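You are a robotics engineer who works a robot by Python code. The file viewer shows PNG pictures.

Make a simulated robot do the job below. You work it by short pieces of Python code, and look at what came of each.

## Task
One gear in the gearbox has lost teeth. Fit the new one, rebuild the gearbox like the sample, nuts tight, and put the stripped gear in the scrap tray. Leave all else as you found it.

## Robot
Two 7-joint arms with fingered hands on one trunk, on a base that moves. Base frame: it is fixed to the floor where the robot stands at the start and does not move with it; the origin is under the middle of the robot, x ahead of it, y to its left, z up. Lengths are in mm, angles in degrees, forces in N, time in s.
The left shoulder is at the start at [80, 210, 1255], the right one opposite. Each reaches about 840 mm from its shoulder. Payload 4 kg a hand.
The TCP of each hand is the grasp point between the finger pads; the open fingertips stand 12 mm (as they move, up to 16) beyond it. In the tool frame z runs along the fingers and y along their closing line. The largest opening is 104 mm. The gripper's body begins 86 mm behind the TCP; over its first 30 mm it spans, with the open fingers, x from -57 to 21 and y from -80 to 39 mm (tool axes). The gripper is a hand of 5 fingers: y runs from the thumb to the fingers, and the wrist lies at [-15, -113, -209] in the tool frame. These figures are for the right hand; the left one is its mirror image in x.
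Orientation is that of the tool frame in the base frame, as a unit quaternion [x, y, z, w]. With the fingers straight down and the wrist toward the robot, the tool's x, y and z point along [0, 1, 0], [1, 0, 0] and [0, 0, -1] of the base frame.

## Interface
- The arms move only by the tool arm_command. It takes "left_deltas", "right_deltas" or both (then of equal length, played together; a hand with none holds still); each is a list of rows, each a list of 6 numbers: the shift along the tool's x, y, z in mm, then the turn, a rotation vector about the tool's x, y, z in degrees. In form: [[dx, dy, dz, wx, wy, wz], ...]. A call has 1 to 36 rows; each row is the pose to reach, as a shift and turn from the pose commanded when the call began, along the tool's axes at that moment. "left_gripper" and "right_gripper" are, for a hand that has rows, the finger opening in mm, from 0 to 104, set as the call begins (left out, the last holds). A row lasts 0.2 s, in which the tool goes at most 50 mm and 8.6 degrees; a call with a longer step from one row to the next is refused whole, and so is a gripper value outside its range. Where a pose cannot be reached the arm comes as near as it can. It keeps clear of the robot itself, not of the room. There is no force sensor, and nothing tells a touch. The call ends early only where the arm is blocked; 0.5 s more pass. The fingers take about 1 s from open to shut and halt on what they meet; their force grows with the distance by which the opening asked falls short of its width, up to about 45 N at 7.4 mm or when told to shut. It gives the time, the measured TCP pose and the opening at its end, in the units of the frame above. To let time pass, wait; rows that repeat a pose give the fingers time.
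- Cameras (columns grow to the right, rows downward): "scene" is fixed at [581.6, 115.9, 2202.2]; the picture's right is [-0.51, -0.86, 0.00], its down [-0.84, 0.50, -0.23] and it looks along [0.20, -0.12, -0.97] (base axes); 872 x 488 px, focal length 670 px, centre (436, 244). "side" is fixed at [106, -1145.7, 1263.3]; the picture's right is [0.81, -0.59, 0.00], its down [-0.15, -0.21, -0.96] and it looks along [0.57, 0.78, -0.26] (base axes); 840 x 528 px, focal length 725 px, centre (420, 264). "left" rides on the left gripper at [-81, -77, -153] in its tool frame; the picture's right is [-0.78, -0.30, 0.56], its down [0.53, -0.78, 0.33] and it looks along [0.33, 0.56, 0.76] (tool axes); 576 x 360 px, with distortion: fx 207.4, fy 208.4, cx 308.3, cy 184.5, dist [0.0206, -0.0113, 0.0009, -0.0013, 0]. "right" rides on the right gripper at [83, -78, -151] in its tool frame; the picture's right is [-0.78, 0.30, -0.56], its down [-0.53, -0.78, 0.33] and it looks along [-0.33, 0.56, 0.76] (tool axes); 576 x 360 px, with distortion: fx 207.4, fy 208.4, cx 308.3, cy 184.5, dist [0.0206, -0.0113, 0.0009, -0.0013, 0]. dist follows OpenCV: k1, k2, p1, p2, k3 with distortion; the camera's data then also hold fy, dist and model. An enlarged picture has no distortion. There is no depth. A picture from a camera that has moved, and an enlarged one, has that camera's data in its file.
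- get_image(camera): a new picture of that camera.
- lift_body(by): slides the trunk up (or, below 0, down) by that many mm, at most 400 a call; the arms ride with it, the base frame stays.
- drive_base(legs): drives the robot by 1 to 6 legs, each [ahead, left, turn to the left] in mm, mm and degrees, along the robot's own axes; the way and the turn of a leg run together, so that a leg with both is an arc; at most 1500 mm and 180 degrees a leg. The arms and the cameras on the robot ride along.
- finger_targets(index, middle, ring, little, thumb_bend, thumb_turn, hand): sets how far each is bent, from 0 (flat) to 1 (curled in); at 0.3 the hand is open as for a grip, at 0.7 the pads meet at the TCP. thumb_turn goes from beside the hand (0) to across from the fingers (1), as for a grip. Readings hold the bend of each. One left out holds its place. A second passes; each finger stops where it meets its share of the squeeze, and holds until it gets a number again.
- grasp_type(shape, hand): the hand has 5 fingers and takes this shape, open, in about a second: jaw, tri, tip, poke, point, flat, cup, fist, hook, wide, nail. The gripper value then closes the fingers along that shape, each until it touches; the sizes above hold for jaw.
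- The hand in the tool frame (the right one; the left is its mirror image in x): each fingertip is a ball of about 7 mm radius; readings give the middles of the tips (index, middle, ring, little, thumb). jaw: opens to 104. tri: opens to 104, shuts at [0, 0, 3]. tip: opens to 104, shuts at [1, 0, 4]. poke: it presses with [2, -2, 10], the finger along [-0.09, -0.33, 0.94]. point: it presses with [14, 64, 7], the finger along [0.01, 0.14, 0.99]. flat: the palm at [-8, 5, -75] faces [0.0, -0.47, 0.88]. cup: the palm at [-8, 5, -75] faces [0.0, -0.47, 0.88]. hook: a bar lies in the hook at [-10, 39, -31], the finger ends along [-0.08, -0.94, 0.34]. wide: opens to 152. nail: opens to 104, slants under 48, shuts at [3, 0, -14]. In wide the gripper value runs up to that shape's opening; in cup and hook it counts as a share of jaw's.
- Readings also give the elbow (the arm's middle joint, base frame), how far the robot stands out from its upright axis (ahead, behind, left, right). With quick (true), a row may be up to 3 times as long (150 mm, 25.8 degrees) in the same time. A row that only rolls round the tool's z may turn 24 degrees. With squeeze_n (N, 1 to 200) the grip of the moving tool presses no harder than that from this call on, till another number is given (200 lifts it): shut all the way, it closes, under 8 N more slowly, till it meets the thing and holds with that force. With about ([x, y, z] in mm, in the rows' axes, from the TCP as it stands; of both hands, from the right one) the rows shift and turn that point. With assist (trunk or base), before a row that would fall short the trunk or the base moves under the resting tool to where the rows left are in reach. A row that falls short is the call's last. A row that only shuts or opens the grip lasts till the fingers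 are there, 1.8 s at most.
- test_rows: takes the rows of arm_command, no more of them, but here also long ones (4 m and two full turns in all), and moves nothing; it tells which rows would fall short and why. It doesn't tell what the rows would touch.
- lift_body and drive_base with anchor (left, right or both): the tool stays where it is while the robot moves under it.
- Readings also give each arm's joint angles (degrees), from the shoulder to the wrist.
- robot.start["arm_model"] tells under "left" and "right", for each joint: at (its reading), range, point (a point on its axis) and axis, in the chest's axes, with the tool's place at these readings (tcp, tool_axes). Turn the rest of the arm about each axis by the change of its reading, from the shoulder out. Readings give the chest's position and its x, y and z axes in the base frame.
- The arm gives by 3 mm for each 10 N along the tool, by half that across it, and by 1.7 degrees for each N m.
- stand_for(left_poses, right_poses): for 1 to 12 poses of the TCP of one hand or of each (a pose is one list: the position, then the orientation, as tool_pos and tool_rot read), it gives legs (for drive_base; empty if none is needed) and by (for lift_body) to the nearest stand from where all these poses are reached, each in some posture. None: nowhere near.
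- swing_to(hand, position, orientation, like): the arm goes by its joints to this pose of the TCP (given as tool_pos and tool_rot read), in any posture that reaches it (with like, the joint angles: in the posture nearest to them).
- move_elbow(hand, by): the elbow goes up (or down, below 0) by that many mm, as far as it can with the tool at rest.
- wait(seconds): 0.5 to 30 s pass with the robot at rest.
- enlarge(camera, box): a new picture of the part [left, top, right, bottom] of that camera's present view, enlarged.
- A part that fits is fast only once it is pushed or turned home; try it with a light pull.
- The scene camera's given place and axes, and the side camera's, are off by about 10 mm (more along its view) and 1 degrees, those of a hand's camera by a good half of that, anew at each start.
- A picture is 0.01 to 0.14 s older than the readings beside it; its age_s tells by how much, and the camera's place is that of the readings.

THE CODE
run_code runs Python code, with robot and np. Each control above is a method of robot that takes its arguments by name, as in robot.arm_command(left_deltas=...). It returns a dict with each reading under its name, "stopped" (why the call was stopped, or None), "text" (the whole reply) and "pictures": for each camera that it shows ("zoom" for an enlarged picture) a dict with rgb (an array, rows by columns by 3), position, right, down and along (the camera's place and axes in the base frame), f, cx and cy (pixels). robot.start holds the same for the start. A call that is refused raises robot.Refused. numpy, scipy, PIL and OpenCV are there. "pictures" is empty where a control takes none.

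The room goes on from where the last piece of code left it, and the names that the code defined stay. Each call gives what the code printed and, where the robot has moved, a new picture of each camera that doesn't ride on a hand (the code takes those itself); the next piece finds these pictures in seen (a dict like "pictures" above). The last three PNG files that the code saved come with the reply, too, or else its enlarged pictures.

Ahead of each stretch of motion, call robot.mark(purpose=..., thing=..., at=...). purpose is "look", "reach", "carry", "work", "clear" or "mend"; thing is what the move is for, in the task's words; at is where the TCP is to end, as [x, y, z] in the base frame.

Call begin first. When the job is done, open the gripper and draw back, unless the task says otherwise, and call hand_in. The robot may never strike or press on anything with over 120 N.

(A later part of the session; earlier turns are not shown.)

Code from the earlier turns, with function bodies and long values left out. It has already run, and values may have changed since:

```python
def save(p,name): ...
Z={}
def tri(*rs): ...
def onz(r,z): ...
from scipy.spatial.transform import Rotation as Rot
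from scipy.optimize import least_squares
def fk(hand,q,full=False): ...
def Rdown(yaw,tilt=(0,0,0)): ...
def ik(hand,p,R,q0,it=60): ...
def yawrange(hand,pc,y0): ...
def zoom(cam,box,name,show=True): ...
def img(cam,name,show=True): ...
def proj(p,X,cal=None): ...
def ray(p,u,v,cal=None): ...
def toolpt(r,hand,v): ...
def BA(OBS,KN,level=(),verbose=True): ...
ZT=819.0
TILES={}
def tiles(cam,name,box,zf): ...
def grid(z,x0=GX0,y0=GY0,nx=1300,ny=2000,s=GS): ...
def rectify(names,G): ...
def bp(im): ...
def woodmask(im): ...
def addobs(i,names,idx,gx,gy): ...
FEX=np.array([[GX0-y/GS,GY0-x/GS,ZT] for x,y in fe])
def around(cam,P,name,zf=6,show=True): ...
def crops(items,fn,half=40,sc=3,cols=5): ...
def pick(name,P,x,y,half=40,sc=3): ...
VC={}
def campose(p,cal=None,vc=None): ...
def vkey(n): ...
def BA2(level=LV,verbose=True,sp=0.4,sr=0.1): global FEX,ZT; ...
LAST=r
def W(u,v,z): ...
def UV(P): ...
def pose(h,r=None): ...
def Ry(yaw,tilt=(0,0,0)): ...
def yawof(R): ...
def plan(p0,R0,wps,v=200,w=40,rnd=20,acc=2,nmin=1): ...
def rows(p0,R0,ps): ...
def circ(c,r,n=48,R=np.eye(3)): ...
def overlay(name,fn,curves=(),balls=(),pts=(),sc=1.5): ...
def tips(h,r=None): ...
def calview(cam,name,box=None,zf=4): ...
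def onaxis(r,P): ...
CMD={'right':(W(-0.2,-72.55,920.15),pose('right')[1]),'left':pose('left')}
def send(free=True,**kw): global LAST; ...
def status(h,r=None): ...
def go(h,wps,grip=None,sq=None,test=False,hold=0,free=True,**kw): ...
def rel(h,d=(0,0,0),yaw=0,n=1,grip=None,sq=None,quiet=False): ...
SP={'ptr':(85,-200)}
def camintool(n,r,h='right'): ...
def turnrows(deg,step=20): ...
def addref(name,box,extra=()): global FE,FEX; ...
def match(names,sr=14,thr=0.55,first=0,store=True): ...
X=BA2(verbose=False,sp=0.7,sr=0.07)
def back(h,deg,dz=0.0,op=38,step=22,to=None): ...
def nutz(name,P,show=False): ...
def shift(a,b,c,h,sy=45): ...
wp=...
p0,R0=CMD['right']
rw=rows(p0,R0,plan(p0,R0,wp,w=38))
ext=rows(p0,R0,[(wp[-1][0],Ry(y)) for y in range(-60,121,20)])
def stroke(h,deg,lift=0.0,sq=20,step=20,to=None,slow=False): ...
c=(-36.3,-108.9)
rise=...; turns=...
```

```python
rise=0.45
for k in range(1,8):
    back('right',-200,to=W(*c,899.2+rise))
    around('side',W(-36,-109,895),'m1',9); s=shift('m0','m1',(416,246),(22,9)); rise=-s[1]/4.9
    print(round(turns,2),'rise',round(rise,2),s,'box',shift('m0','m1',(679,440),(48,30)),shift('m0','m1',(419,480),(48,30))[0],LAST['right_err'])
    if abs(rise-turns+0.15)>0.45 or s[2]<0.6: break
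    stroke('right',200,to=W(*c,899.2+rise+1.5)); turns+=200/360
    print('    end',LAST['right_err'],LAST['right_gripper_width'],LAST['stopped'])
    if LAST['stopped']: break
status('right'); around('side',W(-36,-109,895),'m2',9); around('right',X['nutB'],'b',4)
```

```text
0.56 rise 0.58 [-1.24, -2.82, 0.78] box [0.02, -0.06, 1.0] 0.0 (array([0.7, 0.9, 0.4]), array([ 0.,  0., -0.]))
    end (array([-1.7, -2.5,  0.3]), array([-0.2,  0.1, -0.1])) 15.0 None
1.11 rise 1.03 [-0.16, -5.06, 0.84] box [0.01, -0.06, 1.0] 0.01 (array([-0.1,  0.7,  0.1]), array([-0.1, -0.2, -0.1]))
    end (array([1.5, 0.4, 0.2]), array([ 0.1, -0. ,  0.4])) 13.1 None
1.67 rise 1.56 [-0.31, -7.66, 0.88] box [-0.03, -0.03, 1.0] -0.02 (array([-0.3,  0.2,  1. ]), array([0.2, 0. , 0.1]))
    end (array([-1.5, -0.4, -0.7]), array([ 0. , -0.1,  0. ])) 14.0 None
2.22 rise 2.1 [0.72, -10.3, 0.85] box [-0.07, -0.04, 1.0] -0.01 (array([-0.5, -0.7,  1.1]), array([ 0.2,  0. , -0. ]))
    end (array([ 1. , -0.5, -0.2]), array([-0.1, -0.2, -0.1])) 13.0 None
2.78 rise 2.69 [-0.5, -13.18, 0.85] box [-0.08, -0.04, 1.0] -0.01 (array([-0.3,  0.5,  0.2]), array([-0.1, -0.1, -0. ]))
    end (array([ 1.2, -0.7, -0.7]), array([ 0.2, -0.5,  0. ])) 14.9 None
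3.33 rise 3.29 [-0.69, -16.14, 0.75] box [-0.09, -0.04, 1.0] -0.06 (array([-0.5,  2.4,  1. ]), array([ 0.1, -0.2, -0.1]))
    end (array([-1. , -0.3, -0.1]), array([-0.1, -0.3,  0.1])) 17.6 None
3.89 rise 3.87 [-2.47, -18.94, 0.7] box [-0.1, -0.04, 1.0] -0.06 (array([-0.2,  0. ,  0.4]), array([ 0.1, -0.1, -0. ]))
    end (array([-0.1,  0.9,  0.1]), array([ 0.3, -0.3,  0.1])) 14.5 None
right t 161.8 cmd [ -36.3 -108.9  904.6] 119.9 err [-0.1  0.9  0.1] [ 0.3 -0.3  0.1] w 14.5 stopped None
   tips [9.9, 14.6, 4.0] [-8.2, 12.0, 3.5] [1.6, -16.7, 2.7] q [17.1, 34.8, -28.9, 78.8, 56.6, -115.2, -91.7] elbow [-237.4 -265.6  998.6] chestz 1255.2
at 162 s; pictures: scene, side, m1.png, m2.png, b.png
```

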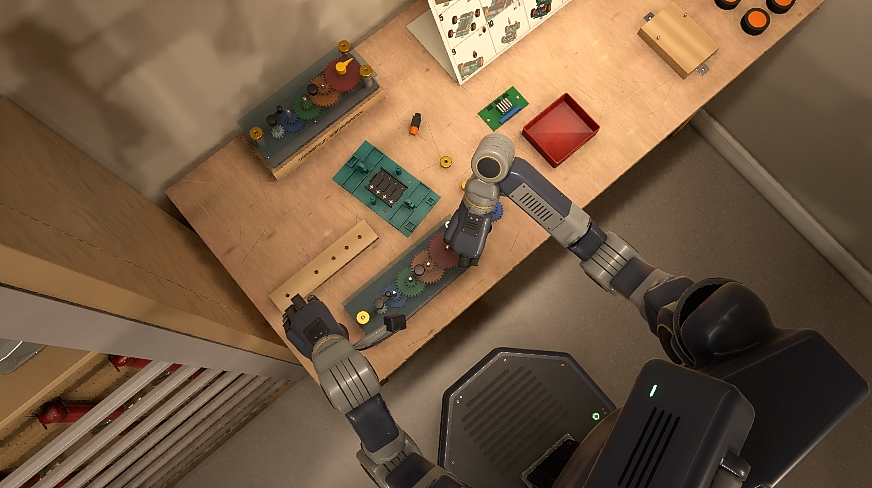

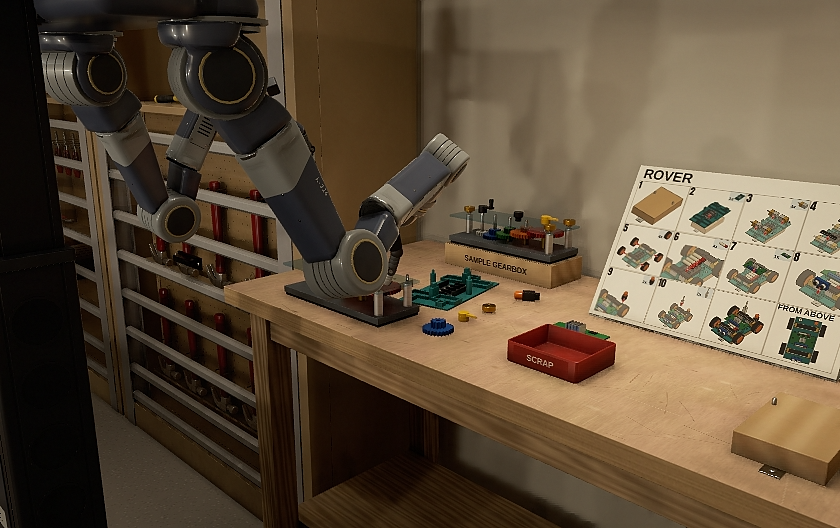

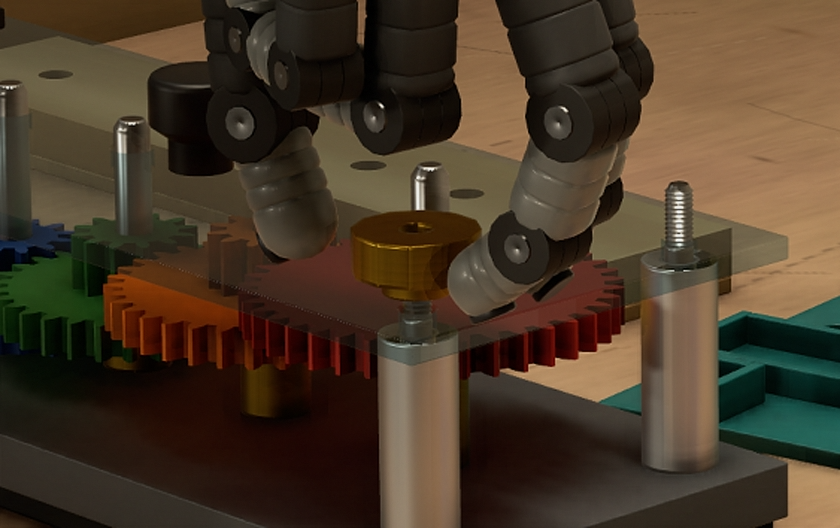

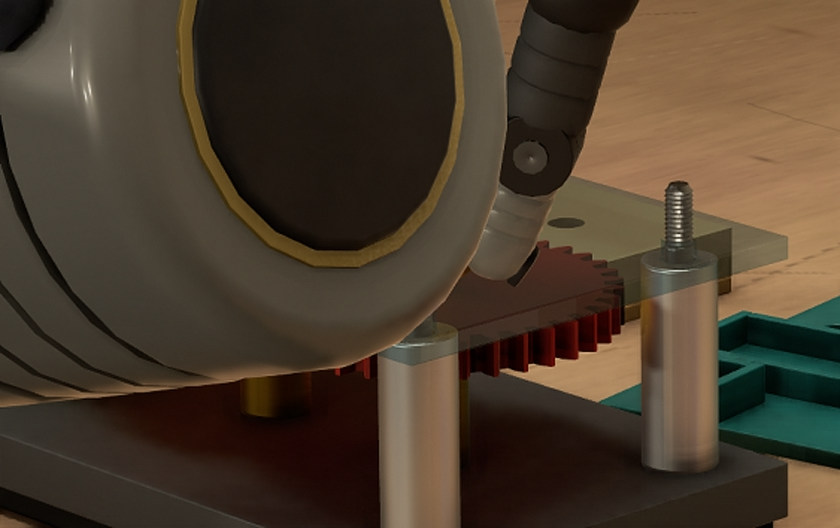

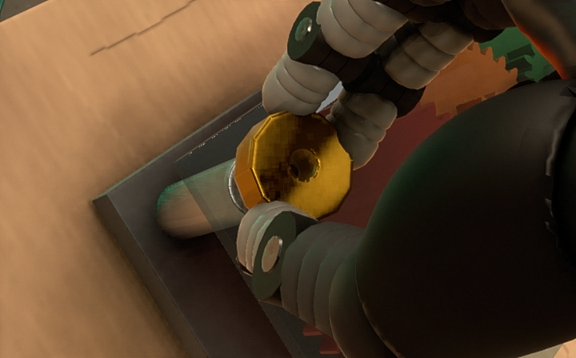

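```python
robot.mark(purpose='carry',thing='nut',at=W(155,-258,832.5).tolist())
rel('right',(0,0,4),n=2)
around('side',W(-36,-109,895),'m2',9); around('right',X['nutB']+[0,0,4],'b',4)
print(shift('m0','m2',(679,440),(48,30)),shift('m0','m2',(419,360),(48,20)))
```

```text
right t 162.7 cmd [ -36.3 -108.9  908.6] 119.9 err [ 0.6 -0.2 -1.7] [ 0.3 -0.2  0.3] w 14.5 stopped None
   tips [9.9, 14.6, 4.0] [-7.4, 12.1, 3.9] [1.6, -16.7, 2.7] q [19.6, 36.2, -33.1, 78.8, 59.5, -114.2, -90.2] elbow [-235.1 -277.1 1002.6] chestz 1254.6
[-0.21, 0.08, 0.99] [-0.25, -0.56, 0.92]
at 163 s; pictures: scene, side, m2.png, b.png
```

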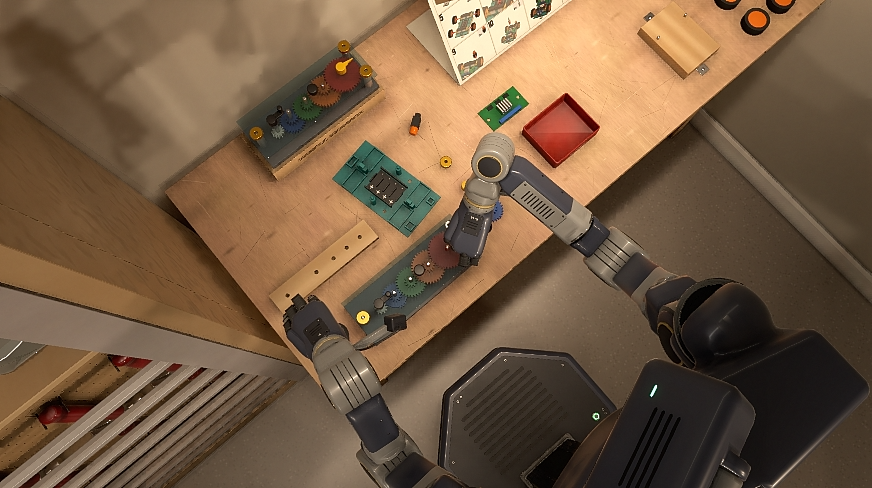

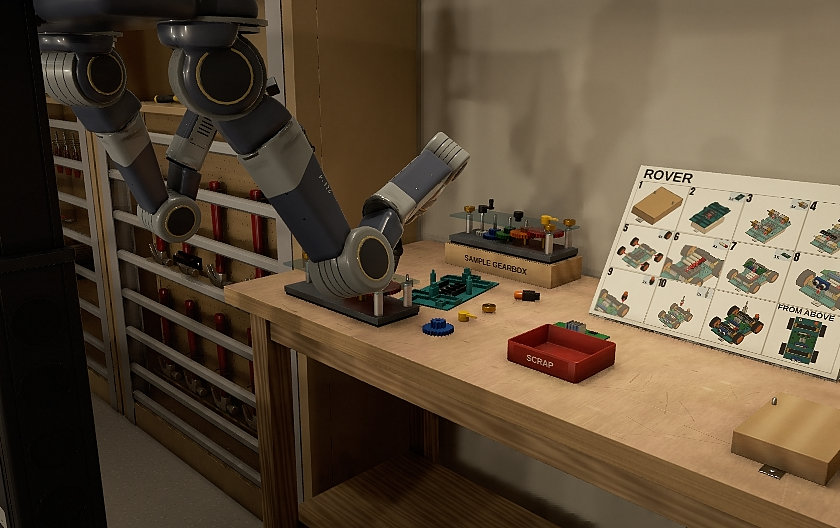

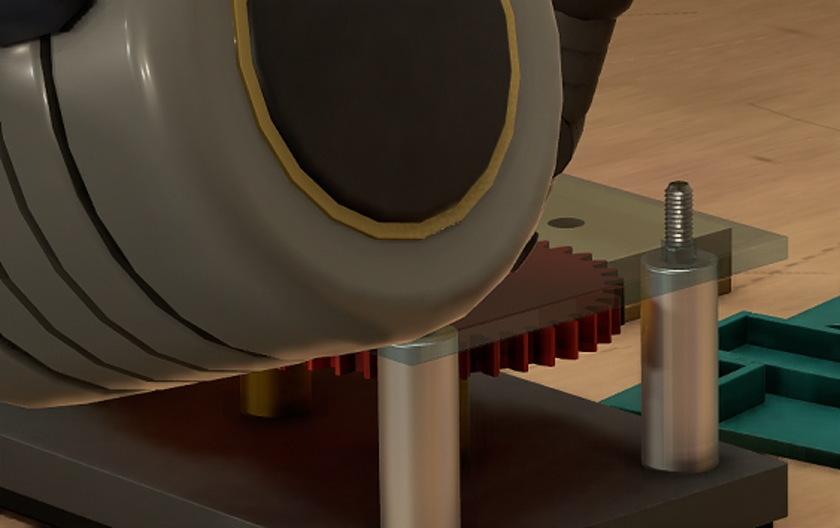

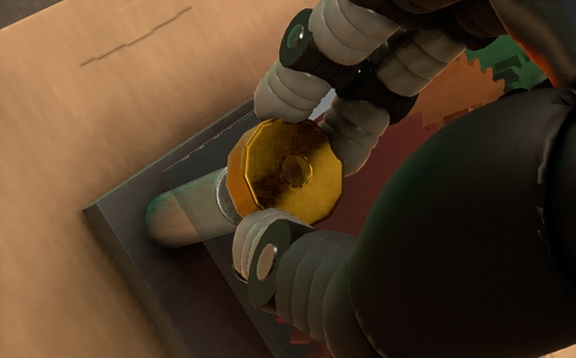

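```python
wp=[(W(-36.3,-108.9,932),Ry(116),70),(W(110,-225,915),Ry(40)),(W(155,-258,865),Ry(15)),(W(155,-258,832.5),Ry(10),70)]
go('right',wp,w=38)
around('side',W(155,-258,830),'a',9); overlay('a','a.png',[circ(W(155,-258,ZT),7)],tips('right'),sc=1)
```

```text
right t 167.0 cmd [ 154.9 -258.1  832.6] 9.9 err [-0.4 -0.6  0.3] [ 0.1  0.1 -0.2] w 14.5 stopped None
   tips [8.4, 15.7, 3.8] [-9.1, 13.2, 3.5] [-0.9, -15.8, 2.3] q [26.7, 33.9, -27.7, 64.9, 23.3, -59.3, -13.5] elbow [-254.9 -290.7  993.2] chestz 1254.7
at 167 s; pictures: scene, side, a.png
```

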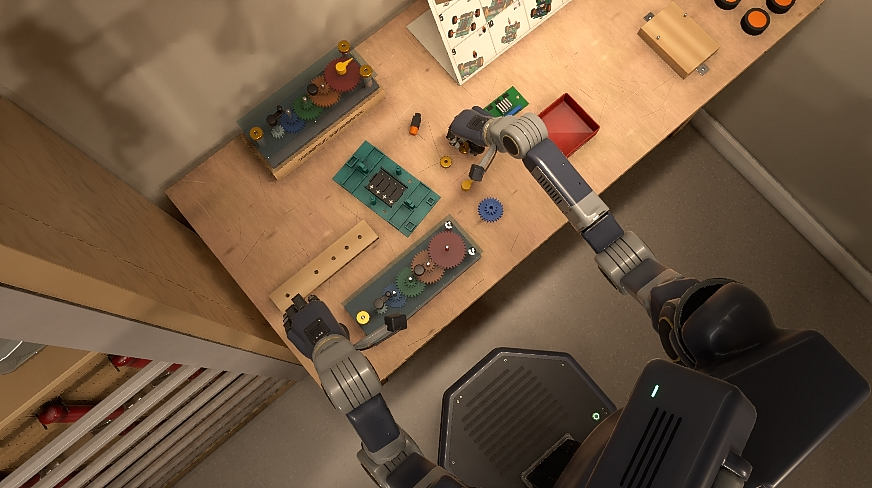

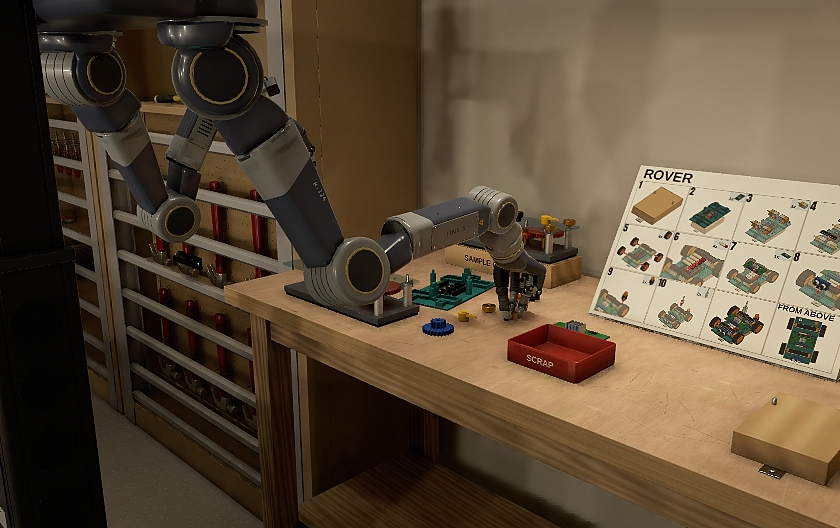

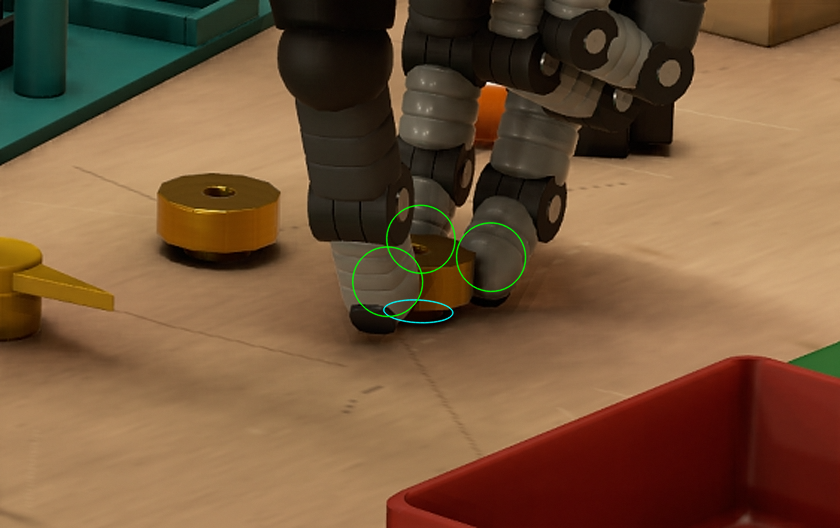

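```python
def vline(p,a,b):
    o,d1=ray(p,*a); _,d2=ray(p,*b); n=np.cross(d1,d2); return o,n/np.linalg.norm(n)
def meet(l1,l2,z=1100):
    A=np.array([l1[1][:2],l2[1][:2]]); b=[l[1]@l[0]-l[1][2]*z for l in (l1,l2)]; return UV(np.r_[np.linalg.solve(A,b),z])
print('back',meet(vline('S',(0,95),(165,212)),vline('D',(419,0),(421,235))))
print('front',meet(vline('S',(0,232),(290,352)),vline('D',(291,0),(303,260))))
print('front2',meet(vline('S',(0,285),(300,368)),vline('D',(282,0),(293,260))))
robot.mark(purpose='clear',thing='nut',at=W(30,-165,985).tolist())
rel('right',grip=38,quiet=True)
go('right',[(W(155,-258,885),Ry(8),150),(W(30,-165,985),Ry(0))],w=38)
robot.mark(purpose='reach',thing='crank',at=W(0,103,903).tolist())
r=robot.grasp_type(shape='tri',hand='left'); LAST=r; status('left')
```

```text
back [ 511.9  335.5 1100. ]
front [ 116.2  328.5 1100. ]
front2 [ 124.4  377.2 1100. ]
right t 170.6 cmd [  30.1 -165.   985.1] -0.1 err [ 0.2 -0.   0.4] [-0.1 -0.1 -0.1] w 38.6 stopped None
   tips [8.4, 26.1, 4.3] [-9.8, 25.6, 3.5] [0.1, -27.3, 3.0] q [19.2, 26.2, -30.8, 111.3, 5.2, -97.3, 15.5] elbow [-278.4 -261.   978.5] chestz 1254.7
left t 171.5 cmd [  -4.2  196.5 1059.5] -0.2 err 0 0 w 102.0 stopped None
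   tips [-8.5, 57.9, 2.7] [9.2, 58.4, 3.7] [0.7, -59.2, 1.6] q [16.6, 34.6, -18.2, 120.1, 10.0, -115.5, 9.4] elbow [-238.   256.5  996.9] chestz 1254.7
at 171 s; pictures: scene, side
```

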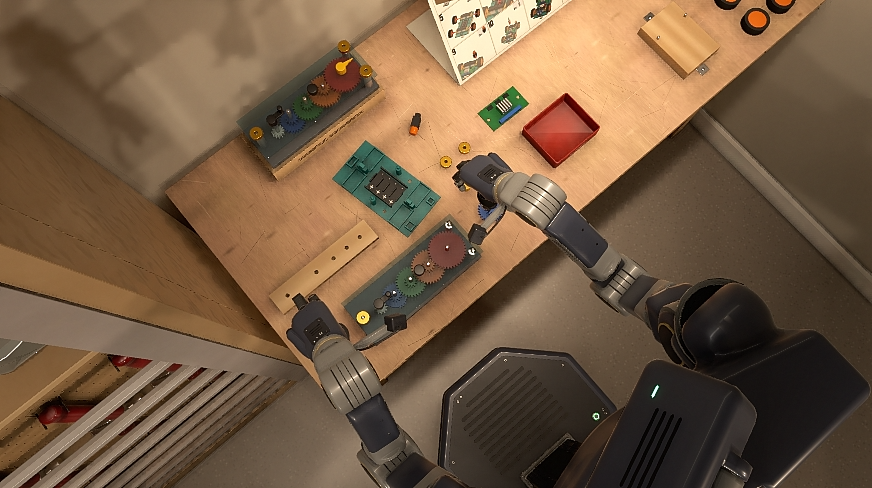

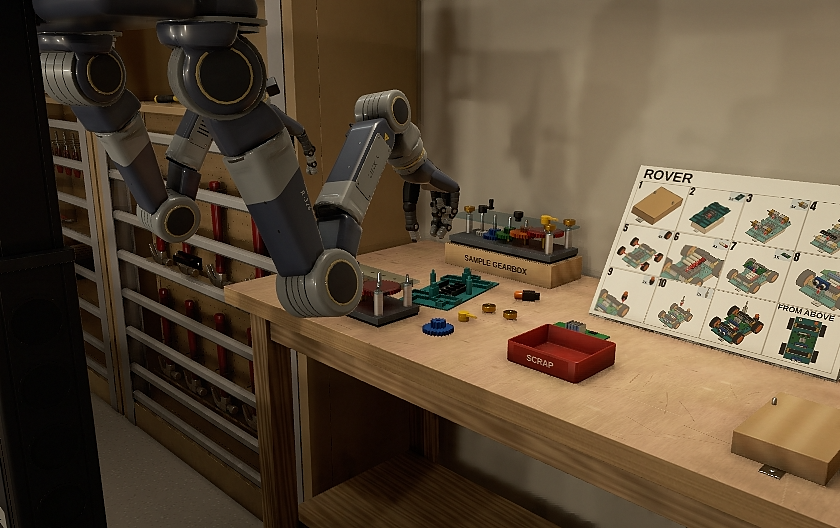

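```python
CMD['left']=pose('left')
go('left',[(W(-1,112,975),Ry(0)),(W(-0.8,103,933),Ry(0),100)],grip=40)
calview('left','L6')
around('left',X['crank'],'b',3); Z['b']['view']='L6'; Z['L6b']=dict(Z['b'])
cv=[circ(X['crank'],10),circ(X['nutA'],13),circ(X['knob'],11),circ(X['shB'],2.5)]
overlay('b','b.png',cv,tips('left'),sc=2)
```

```text
left t 173.9 cmd [ -0.8 102.5 933.1] -0.1 err [-0.1 -2.   0.5] [ 0.   0.  -0.2] w 38.1 stopped None
   tips [-8.7, 27.3, 4.6] [9.9, 27.2, 3.6] [0.1, -28.2, 3.0] q [6.8, 14.4, -28.9, 111.7, -6.9, -90.0, 21.3] elbow [-325.   223.   959.8] chestz 1254.7
L6_0 126 [-0.3 -0.8] [0.2 0.3]
at 174 s; pictures: scene, side, b.png
```

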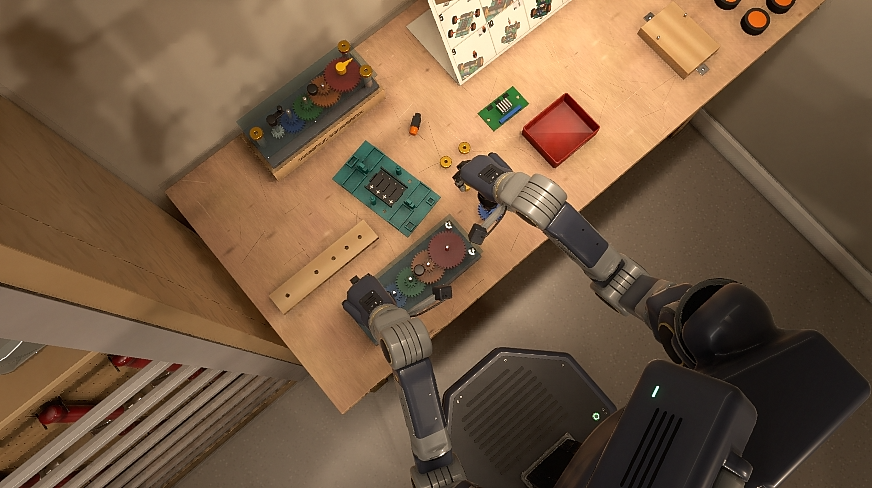

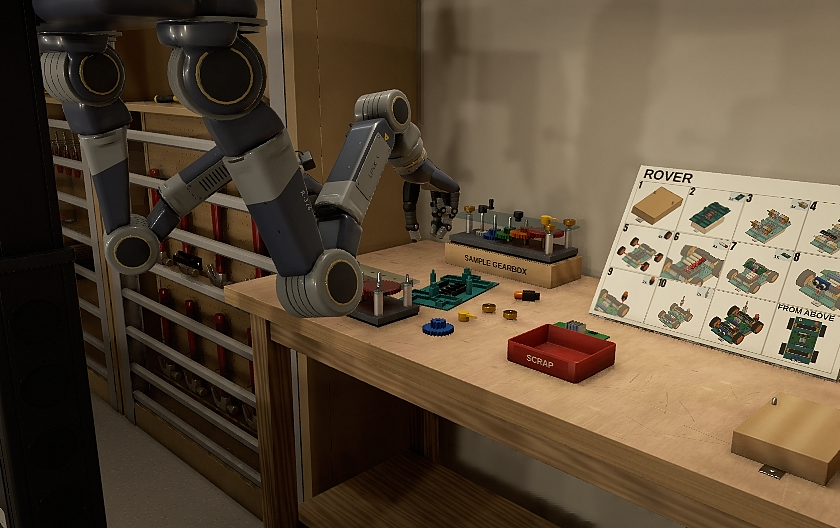

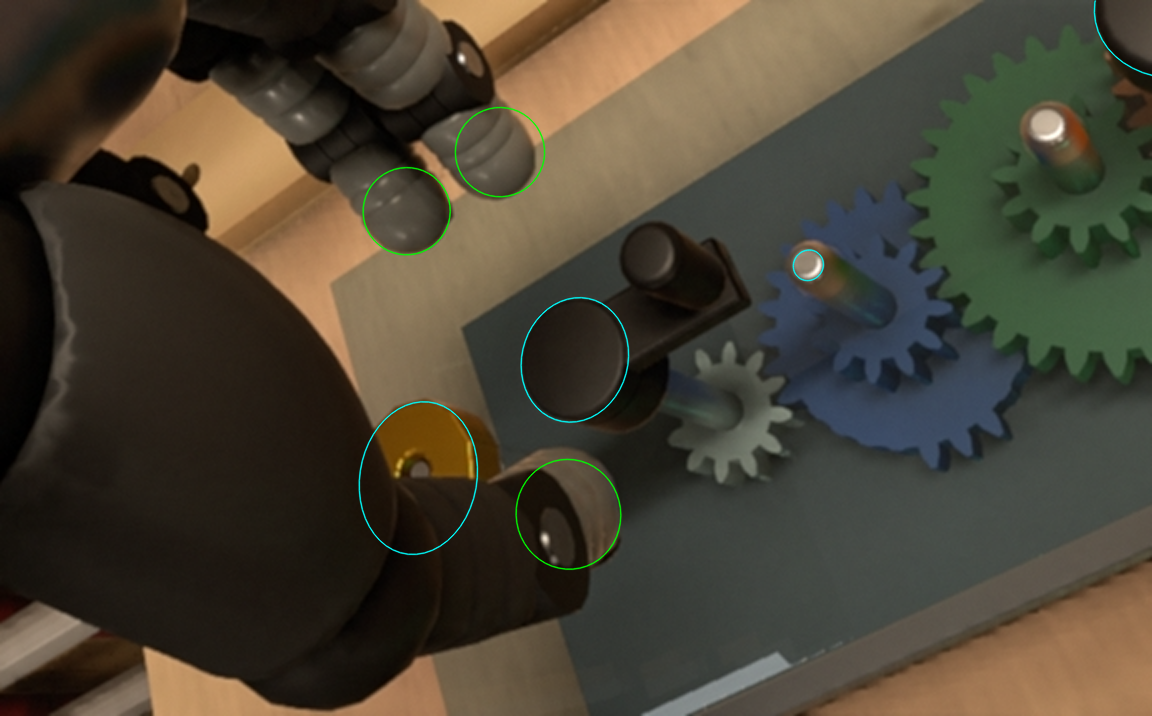

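```python
go('left',[(W(-0.6,103.2,903.5),Ry(0))],v=60)
rel('left',grip=0,sq=25)
BOXC=[250,130,394,220]
zoom('left',BOXC,'c0')
robot.mark(purpose='work',thing='crank',at=W(0,103,909).tolist())
rel('left',(0,0,5),n=3)
zoom('left',BOXC,'c1')
img('right','b')
```

```text
left t 175.0 cmd [ -0.9 103.4 903.7] -0.1 err [-1.1  0.7  0.9] [ 0.   0.2 -0.2] w 38.4 stopped None
   tips [-8.7, 27.3, 4.6] [9.9, 27.2, 3.6] [0.1, -28.2, 3.0] q [7.7, 10.2, -28.8, 109.2, -8.3, -83.7, 20.6] elbow [-347.6  223.5  955.6] chestz 1254.9
left t 176.5 cmd [ -0.9 103.4 903.7] -0.1 err [-0.6  0.4  0.8] [ 0.   0.1 -0.1] w 8.7 stopped None
   tips [-9.0, 10.3, 5.0] [9.4, 12.5, 3.8] [-0.4, -15.0, 2.8] q [7.6, 10.3, -28.8, 109.3, -8.3, -83.7, 20.6] elbow [-347.6  223.5  955.6] chestz 1254.9
left t 177.6 cmd [ -0.9 103.4 908.7] -0.1 err [-0.6 -0.8  0.6] [-0.  -0.1 -0.1] w 8.0 stopped None
   tips [-10.7, 9.1, 5.5] [9.4, 12.5, 3.8] [2.2, -13.6, 3.6] q [7.5, 10.8, -28.8, 109.8, -8.2, -84.6, 20.7] elbow [-346.6  221.4  955.9] chestz 1254.9
at 178 s; pictures: scene, side, c0.png, c1.png, b.png
```

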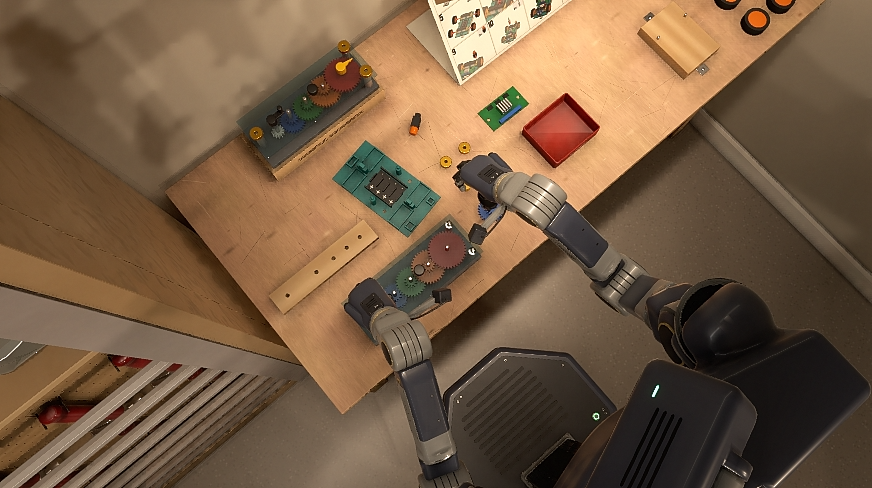

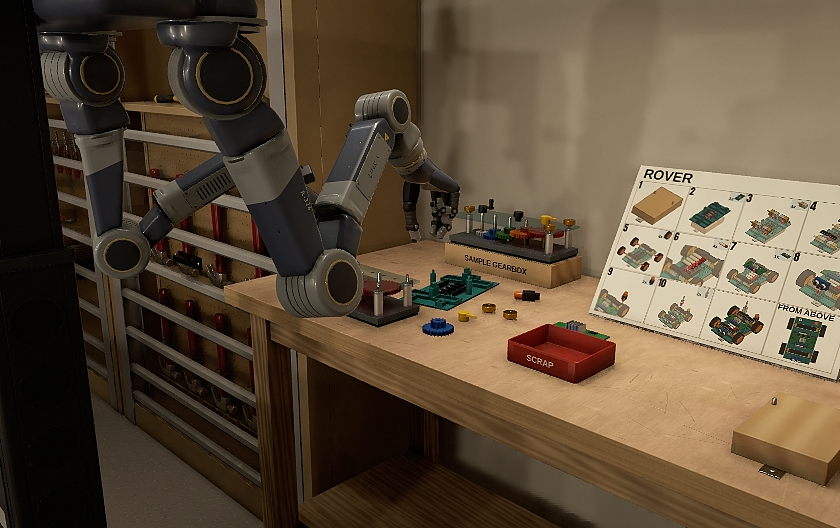

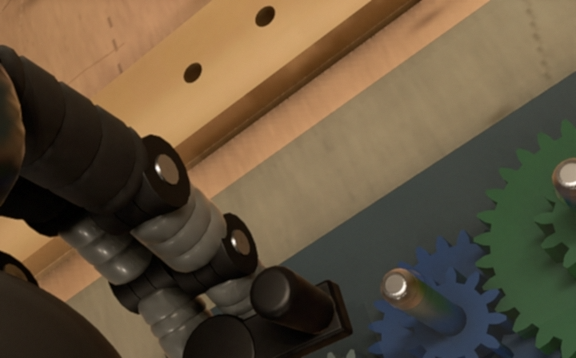

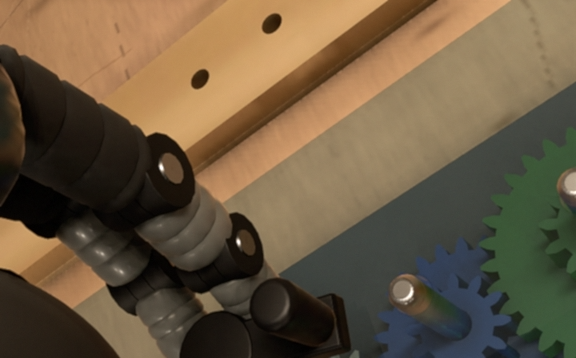

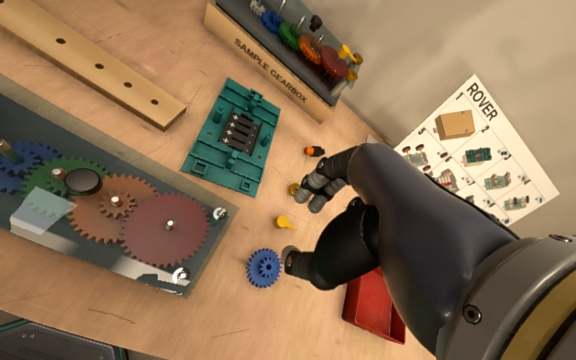

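```python
zw=onaxis(ray('L6b',728/2,412/2),X['crank']); print('white top',zw)
print('blue pinion top',onaxis(ray('L6b',878/2,309/2),X['shB']),'green pinion top',onaxis(ray('L6b',1081/2,175/2),X['shG']))
calview('left','L7'); X_=BA2(verbose=False,sp=0.8,sr=0.07)
around('left',W(0,103,865),'c2',5); Z['c2']['view']='L7'
cv=[circ(np.r_[X_['crank'][:2],zw[0]],14),circ(np.r_[X_['crank'][:2],zw[0]+5],14),circ(X_['shB'],2.5),circ(X_['crank']+[0,0,5],10)]
overlay('c2','c2.png',cv,sc=2)
```

```text
white top (np.float64(845.8011314307644), np.float64(-0.07016831059589038))
blue pinion top (np.float64(856.7712480969547), np.float64(-0.22198839731063963)) green pinion top (np.float64(866.7063104748568), np.float64(-0.09625259073861418))
L7_0 127 [ 0.2 -1. ] [0.2 0.4]
R5 95 mm med 0.04 [-0.65, 0.74, -0.87, 0.05, 0.01, 0.02]
L5 175 mm med 0.05 [0.01, -0.19, -0.34, 0.05, 0.0, -0.0]
L0 146 mm med 0.09 [0.68, 0.3, 0.25, -0.05, 0.0, -0.03]
R6 89 mm med 0.04 [-0.1, -0.51, -0.9, 0.08, -0.01, -0.06]
R7 83 mm med 0.05 [-0.29, -0.25, 0.11, -0.0, 0.0, 0.02]
L7 127 mm med 0.04 [-0.24, 0.04, 0.52, -0.06, 0.04, 0.08]
side 260 mm med 0.04 
R0 99 mm med 0.04 [0.04, -0.41, 0.43, 0.01, 0.08, -0.02]
R8 119 mm med 0.04 [0.94, 0.73, -0.76, -0.04, 0.08, 0.01]
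L6 126 mm med 0.06 [-0.32, -0.14, -0.54, 0.05, -0.03, -0.02]
R9 15 mm med 0.06 [1.12, -1.77, -0.08, -0.02, -0.02, 0.0]
ZT 819.24 +- 0.52
scene [8.44, 5.26, 4.96, -0.41, 0.69, 1.04] +- [1.18, 1.26, 2.33, 0.05, 0.04, 0.1]
side [2.08, 1.33, 4.88, 0.12, 0.39, 0.04] +- [2.34, 0.48, 2.36, 0.01, 0.1, 0.03]
left [-0.06, 2.67, 5.8, -0.26, 0.62, 0.1] +- [0.77, 0.62, 0.81, 0.07, 0.06, 0.09]
right [10.55, -1.49, 3.08, 0.09, -0.17, 0.09] +- [0.44, 0.43, 0.7, 0.07, 0.05, 0.09]
at 178 s; pictures: c2.png
```

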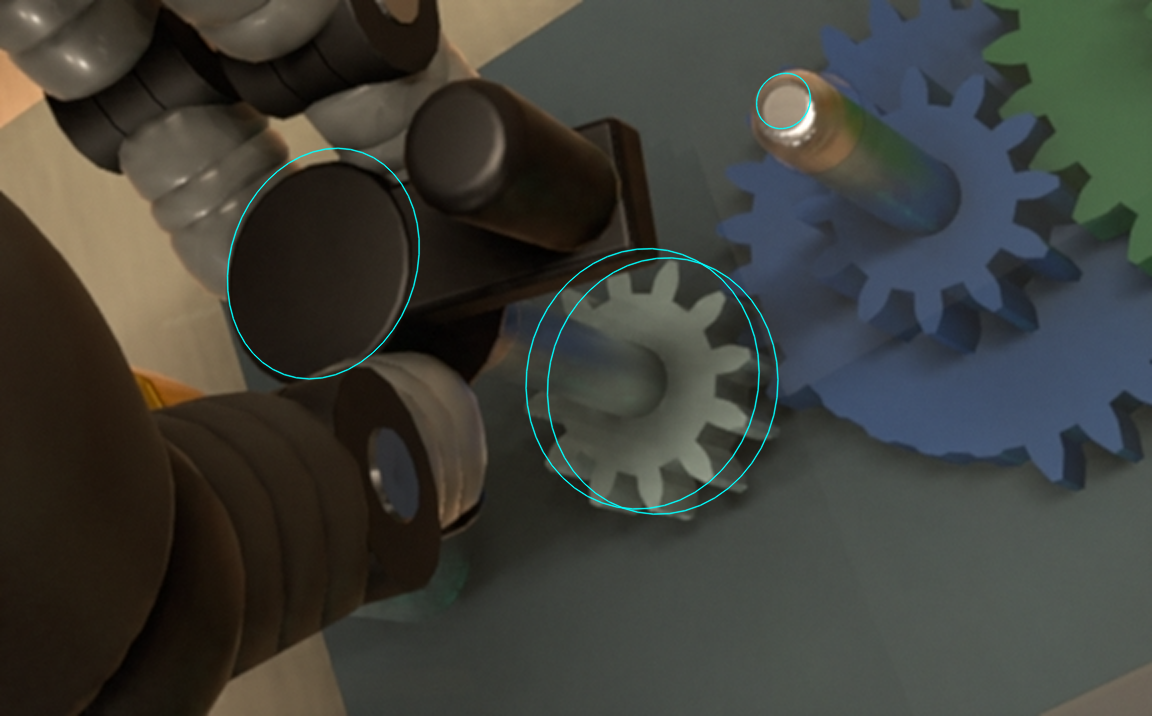

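```python
X=X_
robot.mark(purpose='work',thing='crank',at=W(0,103,913).tolist())
rel('left',(0,0,4),n=2)
calview('left','L8'); X=BA2(verbose=False,sp=0.8,sr=0.07)
around('left',W(0,103,865),'c3',5); Z['c3']['view']='L8'
cv=[circ(np.r_[X['crank'][:2],zw[0]],14),circ(np.r_[X['crank'][:2],zw[0]+9],14),circ(X['shB'],2.5),circ(X['crank']+[0,0,9],10)]
overlay('c3','c3.png',cv,sc=2)
around('side',W(0,103,1100),'a',3); 
```

```text
left t 178.5 cmd [ -0.9 103.4 912.7] -0.1 err [-0.2 -0.8  1.2] [ 0.1 -0.2 -0.1] w 6.4 stopped None
   tips [-10.1, 9.9, 5.3] [9.6, 10.1, 3.4] [-1.4, -13.8, 3.7] q [7.4, 11.3, -28.7, 110.2, -8.0, -85.5, 20.7] elbow [-344.9  220.9  955.4] chestz 1254.9
L8_0 120 [0.2 0.9] [0.3 0.6]
R5 95 mm med 0.04 [-0.68, 0.74, -0.89, 0.05, 0.01, 0.02]
L5 175 mm med 0.05 [0.13, -0.3, -0.41, 0.04, 0.01, 0.01]
L0 146 mm med 0.09 [0.83, 0.22, 0.2, -0.06, 0.01, -0.01]
R6 89 mm med 0.04 [-0.12, -0.52, -0.91, 0.08, -0.01, -0.06]
R7 83 mm med 0.05 [-0.31, -0.25, 0.1, -0.0, 0.0, 0.02]
L7 127 mm med 0.04 [-0.13, -0.06, 0.47, -0.06, 0.05, 0.1]
L8 120 mm med 0.07 [-0.42, 0.39, 0.16, 0.02, -0.03, -0.1]
side 260 mm med 0.04 
R0 99 mm med 0.04 [0.05, -0.38, 0.42, 0.01, 0.08, -0.02]
R8 119 mm med 0.04 [0.94, 0.76, -0.78, -0.04, 0.08, 0.01]
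L6 126 mm med 0.06 [-0.22, -0.24, -0.59, 0.04, -0.02, -0.01]
R9 15 mm med 0.06 [1.12, -1.81, -0.08, -0.02, -0.02, 0.0]
ZT 819.28 +- 0.53
scene [8.26, 5.17, 5.13, -0.41, 0.69, 1.04] +- [1.17, 1.26, 2.36, 0.05, 0.04, 0.1]
side [2.03, 1.31, 5.07, 0.12, 0.39, 0.04] +- [2.3, 0.48, 2.39, 0.01, 0.1, 0.03]
left [-0.15, 2.77, 5.76, -0.24, 0.62, 0.12] +- [0.74, 0.58, 0.77, 0.07, 0.05, 0.09]
right [10.59, -1.53, 3.09, 0.08, -0.16, 0.1] +- [0.44, 0.43, 0.71, 0.07, 0.05, 0.09]
at 179 s; pictures: scene, side, c3.png, a.png
```

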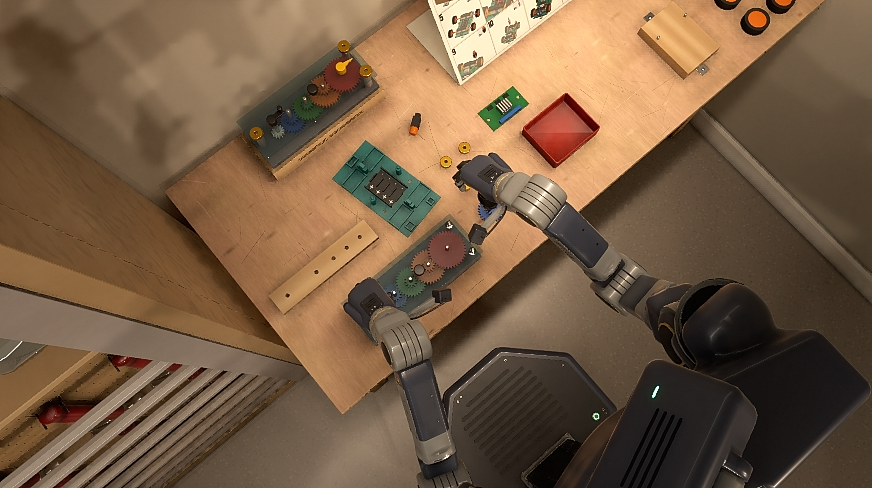

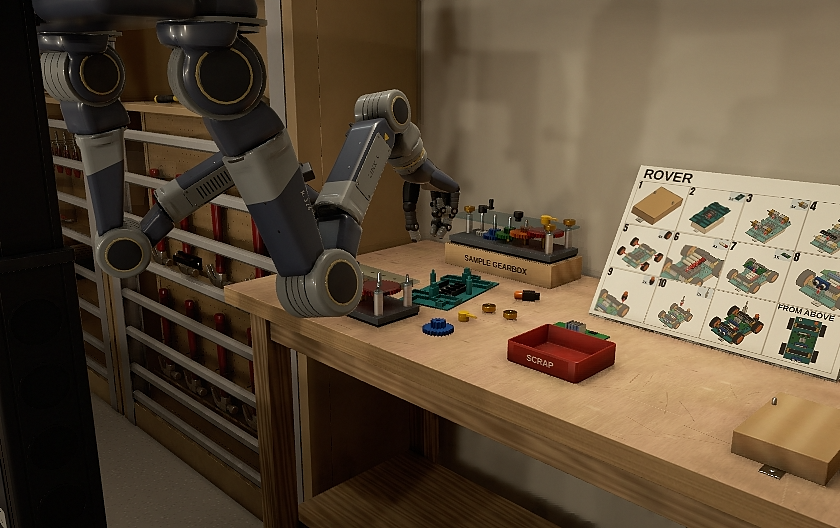

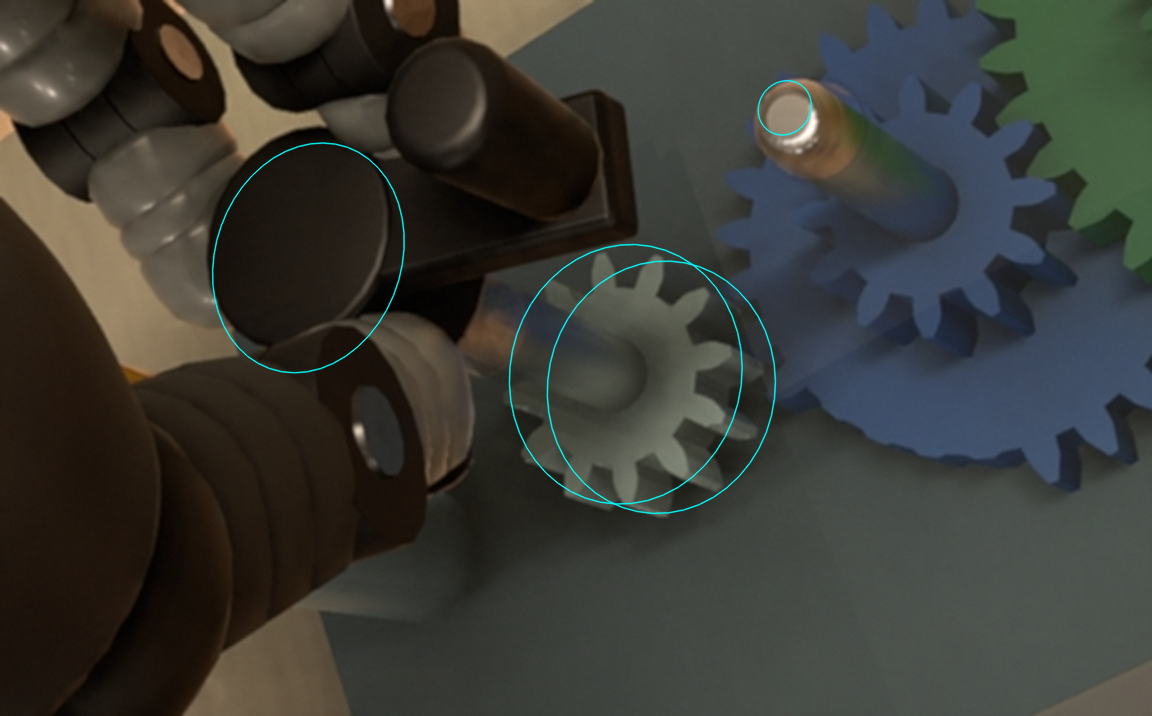

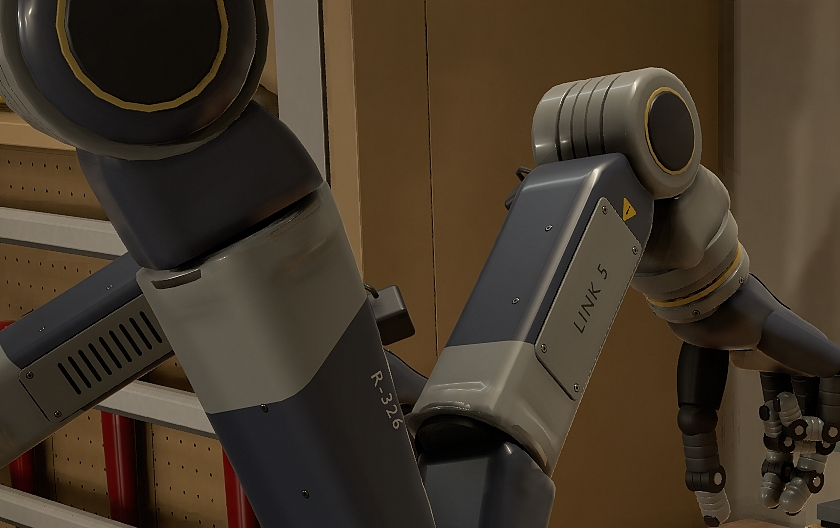

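```python
print('shB',UV(onz(ray('c3',788/2,113/2),X['shB'][2])),UV(X['shB']))
for dz in (8,9,10,11): print(dz,'pinion',UV(onz(ray('c3',612/2,375/2),zw[0]+dz)),'crank',UV(onz(ray('c3',300/2,242/2),X['crank'][2]+dz)))
for dz in (5,6): print('c2',dz,'pinion',UV(onz(ray('c2',635/2,381/2),zw[0]+dz)),'crank',UV(onz(ray('c2',319/2,272/2),X['crank'][2]+dz)))
print('L6b',UV(onz(ray('L6b',728/2,412/2),zw[0])),UV(X['crank']))
around('left',W(0,103,885),'c4',6); around('left',W(0,103,900),'c5',2.2)
```

```text
shB [ -1.   64.9 892. ] [ -0.4  64.9 892. ]
8 pinion [  0.4 104.3 853.8] crank [  1.7 103.3 915. ]
9 pinion [ -0.  103.9 854.8] crank [  1.2 102.8 916. ]
10 pinion [ -0.4 103.6 855.8] crank [  0.7 102.3 917. ]
11 pinion [ -0.8 103.2 856.8] crank [  0.1 101.7 918. ]
c2 5 pinion [ -0.5 103.3 850.8] crank [ -1.  103.2 912. ]
c2 6 pinion [ -0.9 103.  851.8] crank [ -1.6 102.6 913. ]
L6b [ -0.9 102.5 845.8] [ -0.2 102.7 907. ]
at 179 s; pictures: c4.png, c5.png
```

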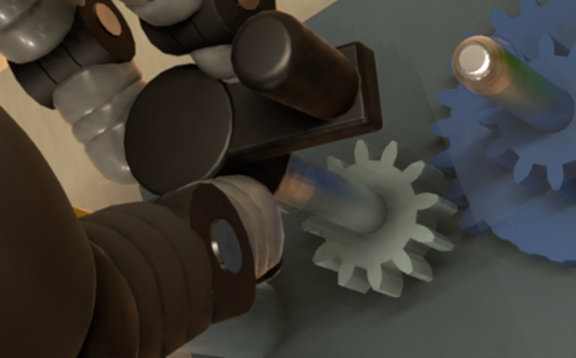

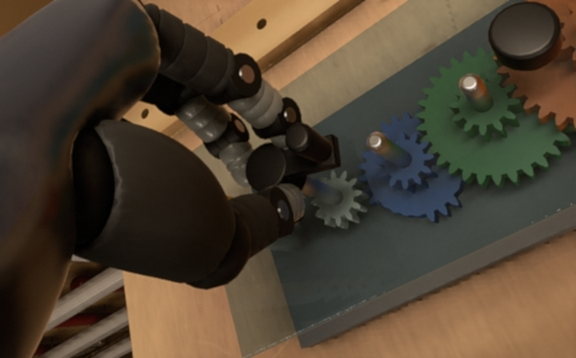

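```python
robot.mark(purpose='work',thing='crank',at=W(0,103,935).tolist())
rel('left',(-1.0,0.6,22),n=5)
def locate(cam,name,box=None,zf=4,verbose=True):
    """pose of this hand-camera view from the bench grain; fills VC[name]"""
    VC.pop(name,None); tiles(cam,name,box or ([0,0,420,345] if cam=='right' else [200,0,576,345]),zf)
    res=match(TILES[name],store=False); p=Z[TILES[name][0]]; o,R=campose(p)
    A=FEX[[i for i,_ in res]]; B=np.array([P for _,P in res]); xb=(B-o)@R; ab=xb[:,:2]/xb[:,2:]
    def f(c):
        xx=(A-o-c[:3])@(Rot.from_rotvec(np.radians(c[3:])).as_matrix()@R)
        e=(xx[:,:2]/xx[:,2:]-ab)*xx[:,2:]**2/np.linalg.norm(xx,axis=1)[:,None]
        return np.r_[e.ravel()/0.15,c[:3]/1.2,c[3:]/0.1]
    s=least_squares(f,np.zeros(6),loss='soft_l1'); VC[name]=s.x
    if verbose: print(name,'n',len(A),'corr',np.round(s.x,2).tolist(),'med',round(float(np.median(np.abs(s.fun))*0.15),3))
    return s.x
locate('left','L9')
around('left',W(0,103,900),'c3',5); Z['c3']['view']='L9'
cv=[circ(np.r_[X['crank'][:2],zw[0]+32],14),circ(np.r_[X['crank'][:2],837],4),circ(X['shB'],2.5),circ(X['crank']+[0,0,32],10)]
overlay('c3','c3.png',cv,sc=2)
```

```text
left t 180.5 cmd [ -1.9 104.  934.7] -0.1 err [-0.5  0.3  0.8] [ 0.1 -0.2 -0. ] w 5.4 stopped None
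   tips [-11.5, 11.0, 5.0] [7.7, 11.8, 3.8] [-0.9, -11.3, 1.5] q [6.8, 13.9, -28.5, 112.5, -7.3, -90.0, 20.8] elbow [-331.   222.4  957.9] chestz 1255.8
L9_0 128 [ 0.3 -0.3] [0.2 0.3]
L9 n 128 corr [-0.31, 0.2, 0.18, 0.03, 0.03, -0.02] med 0.046
at 181 s; pictures: scene, side, c3.png
```

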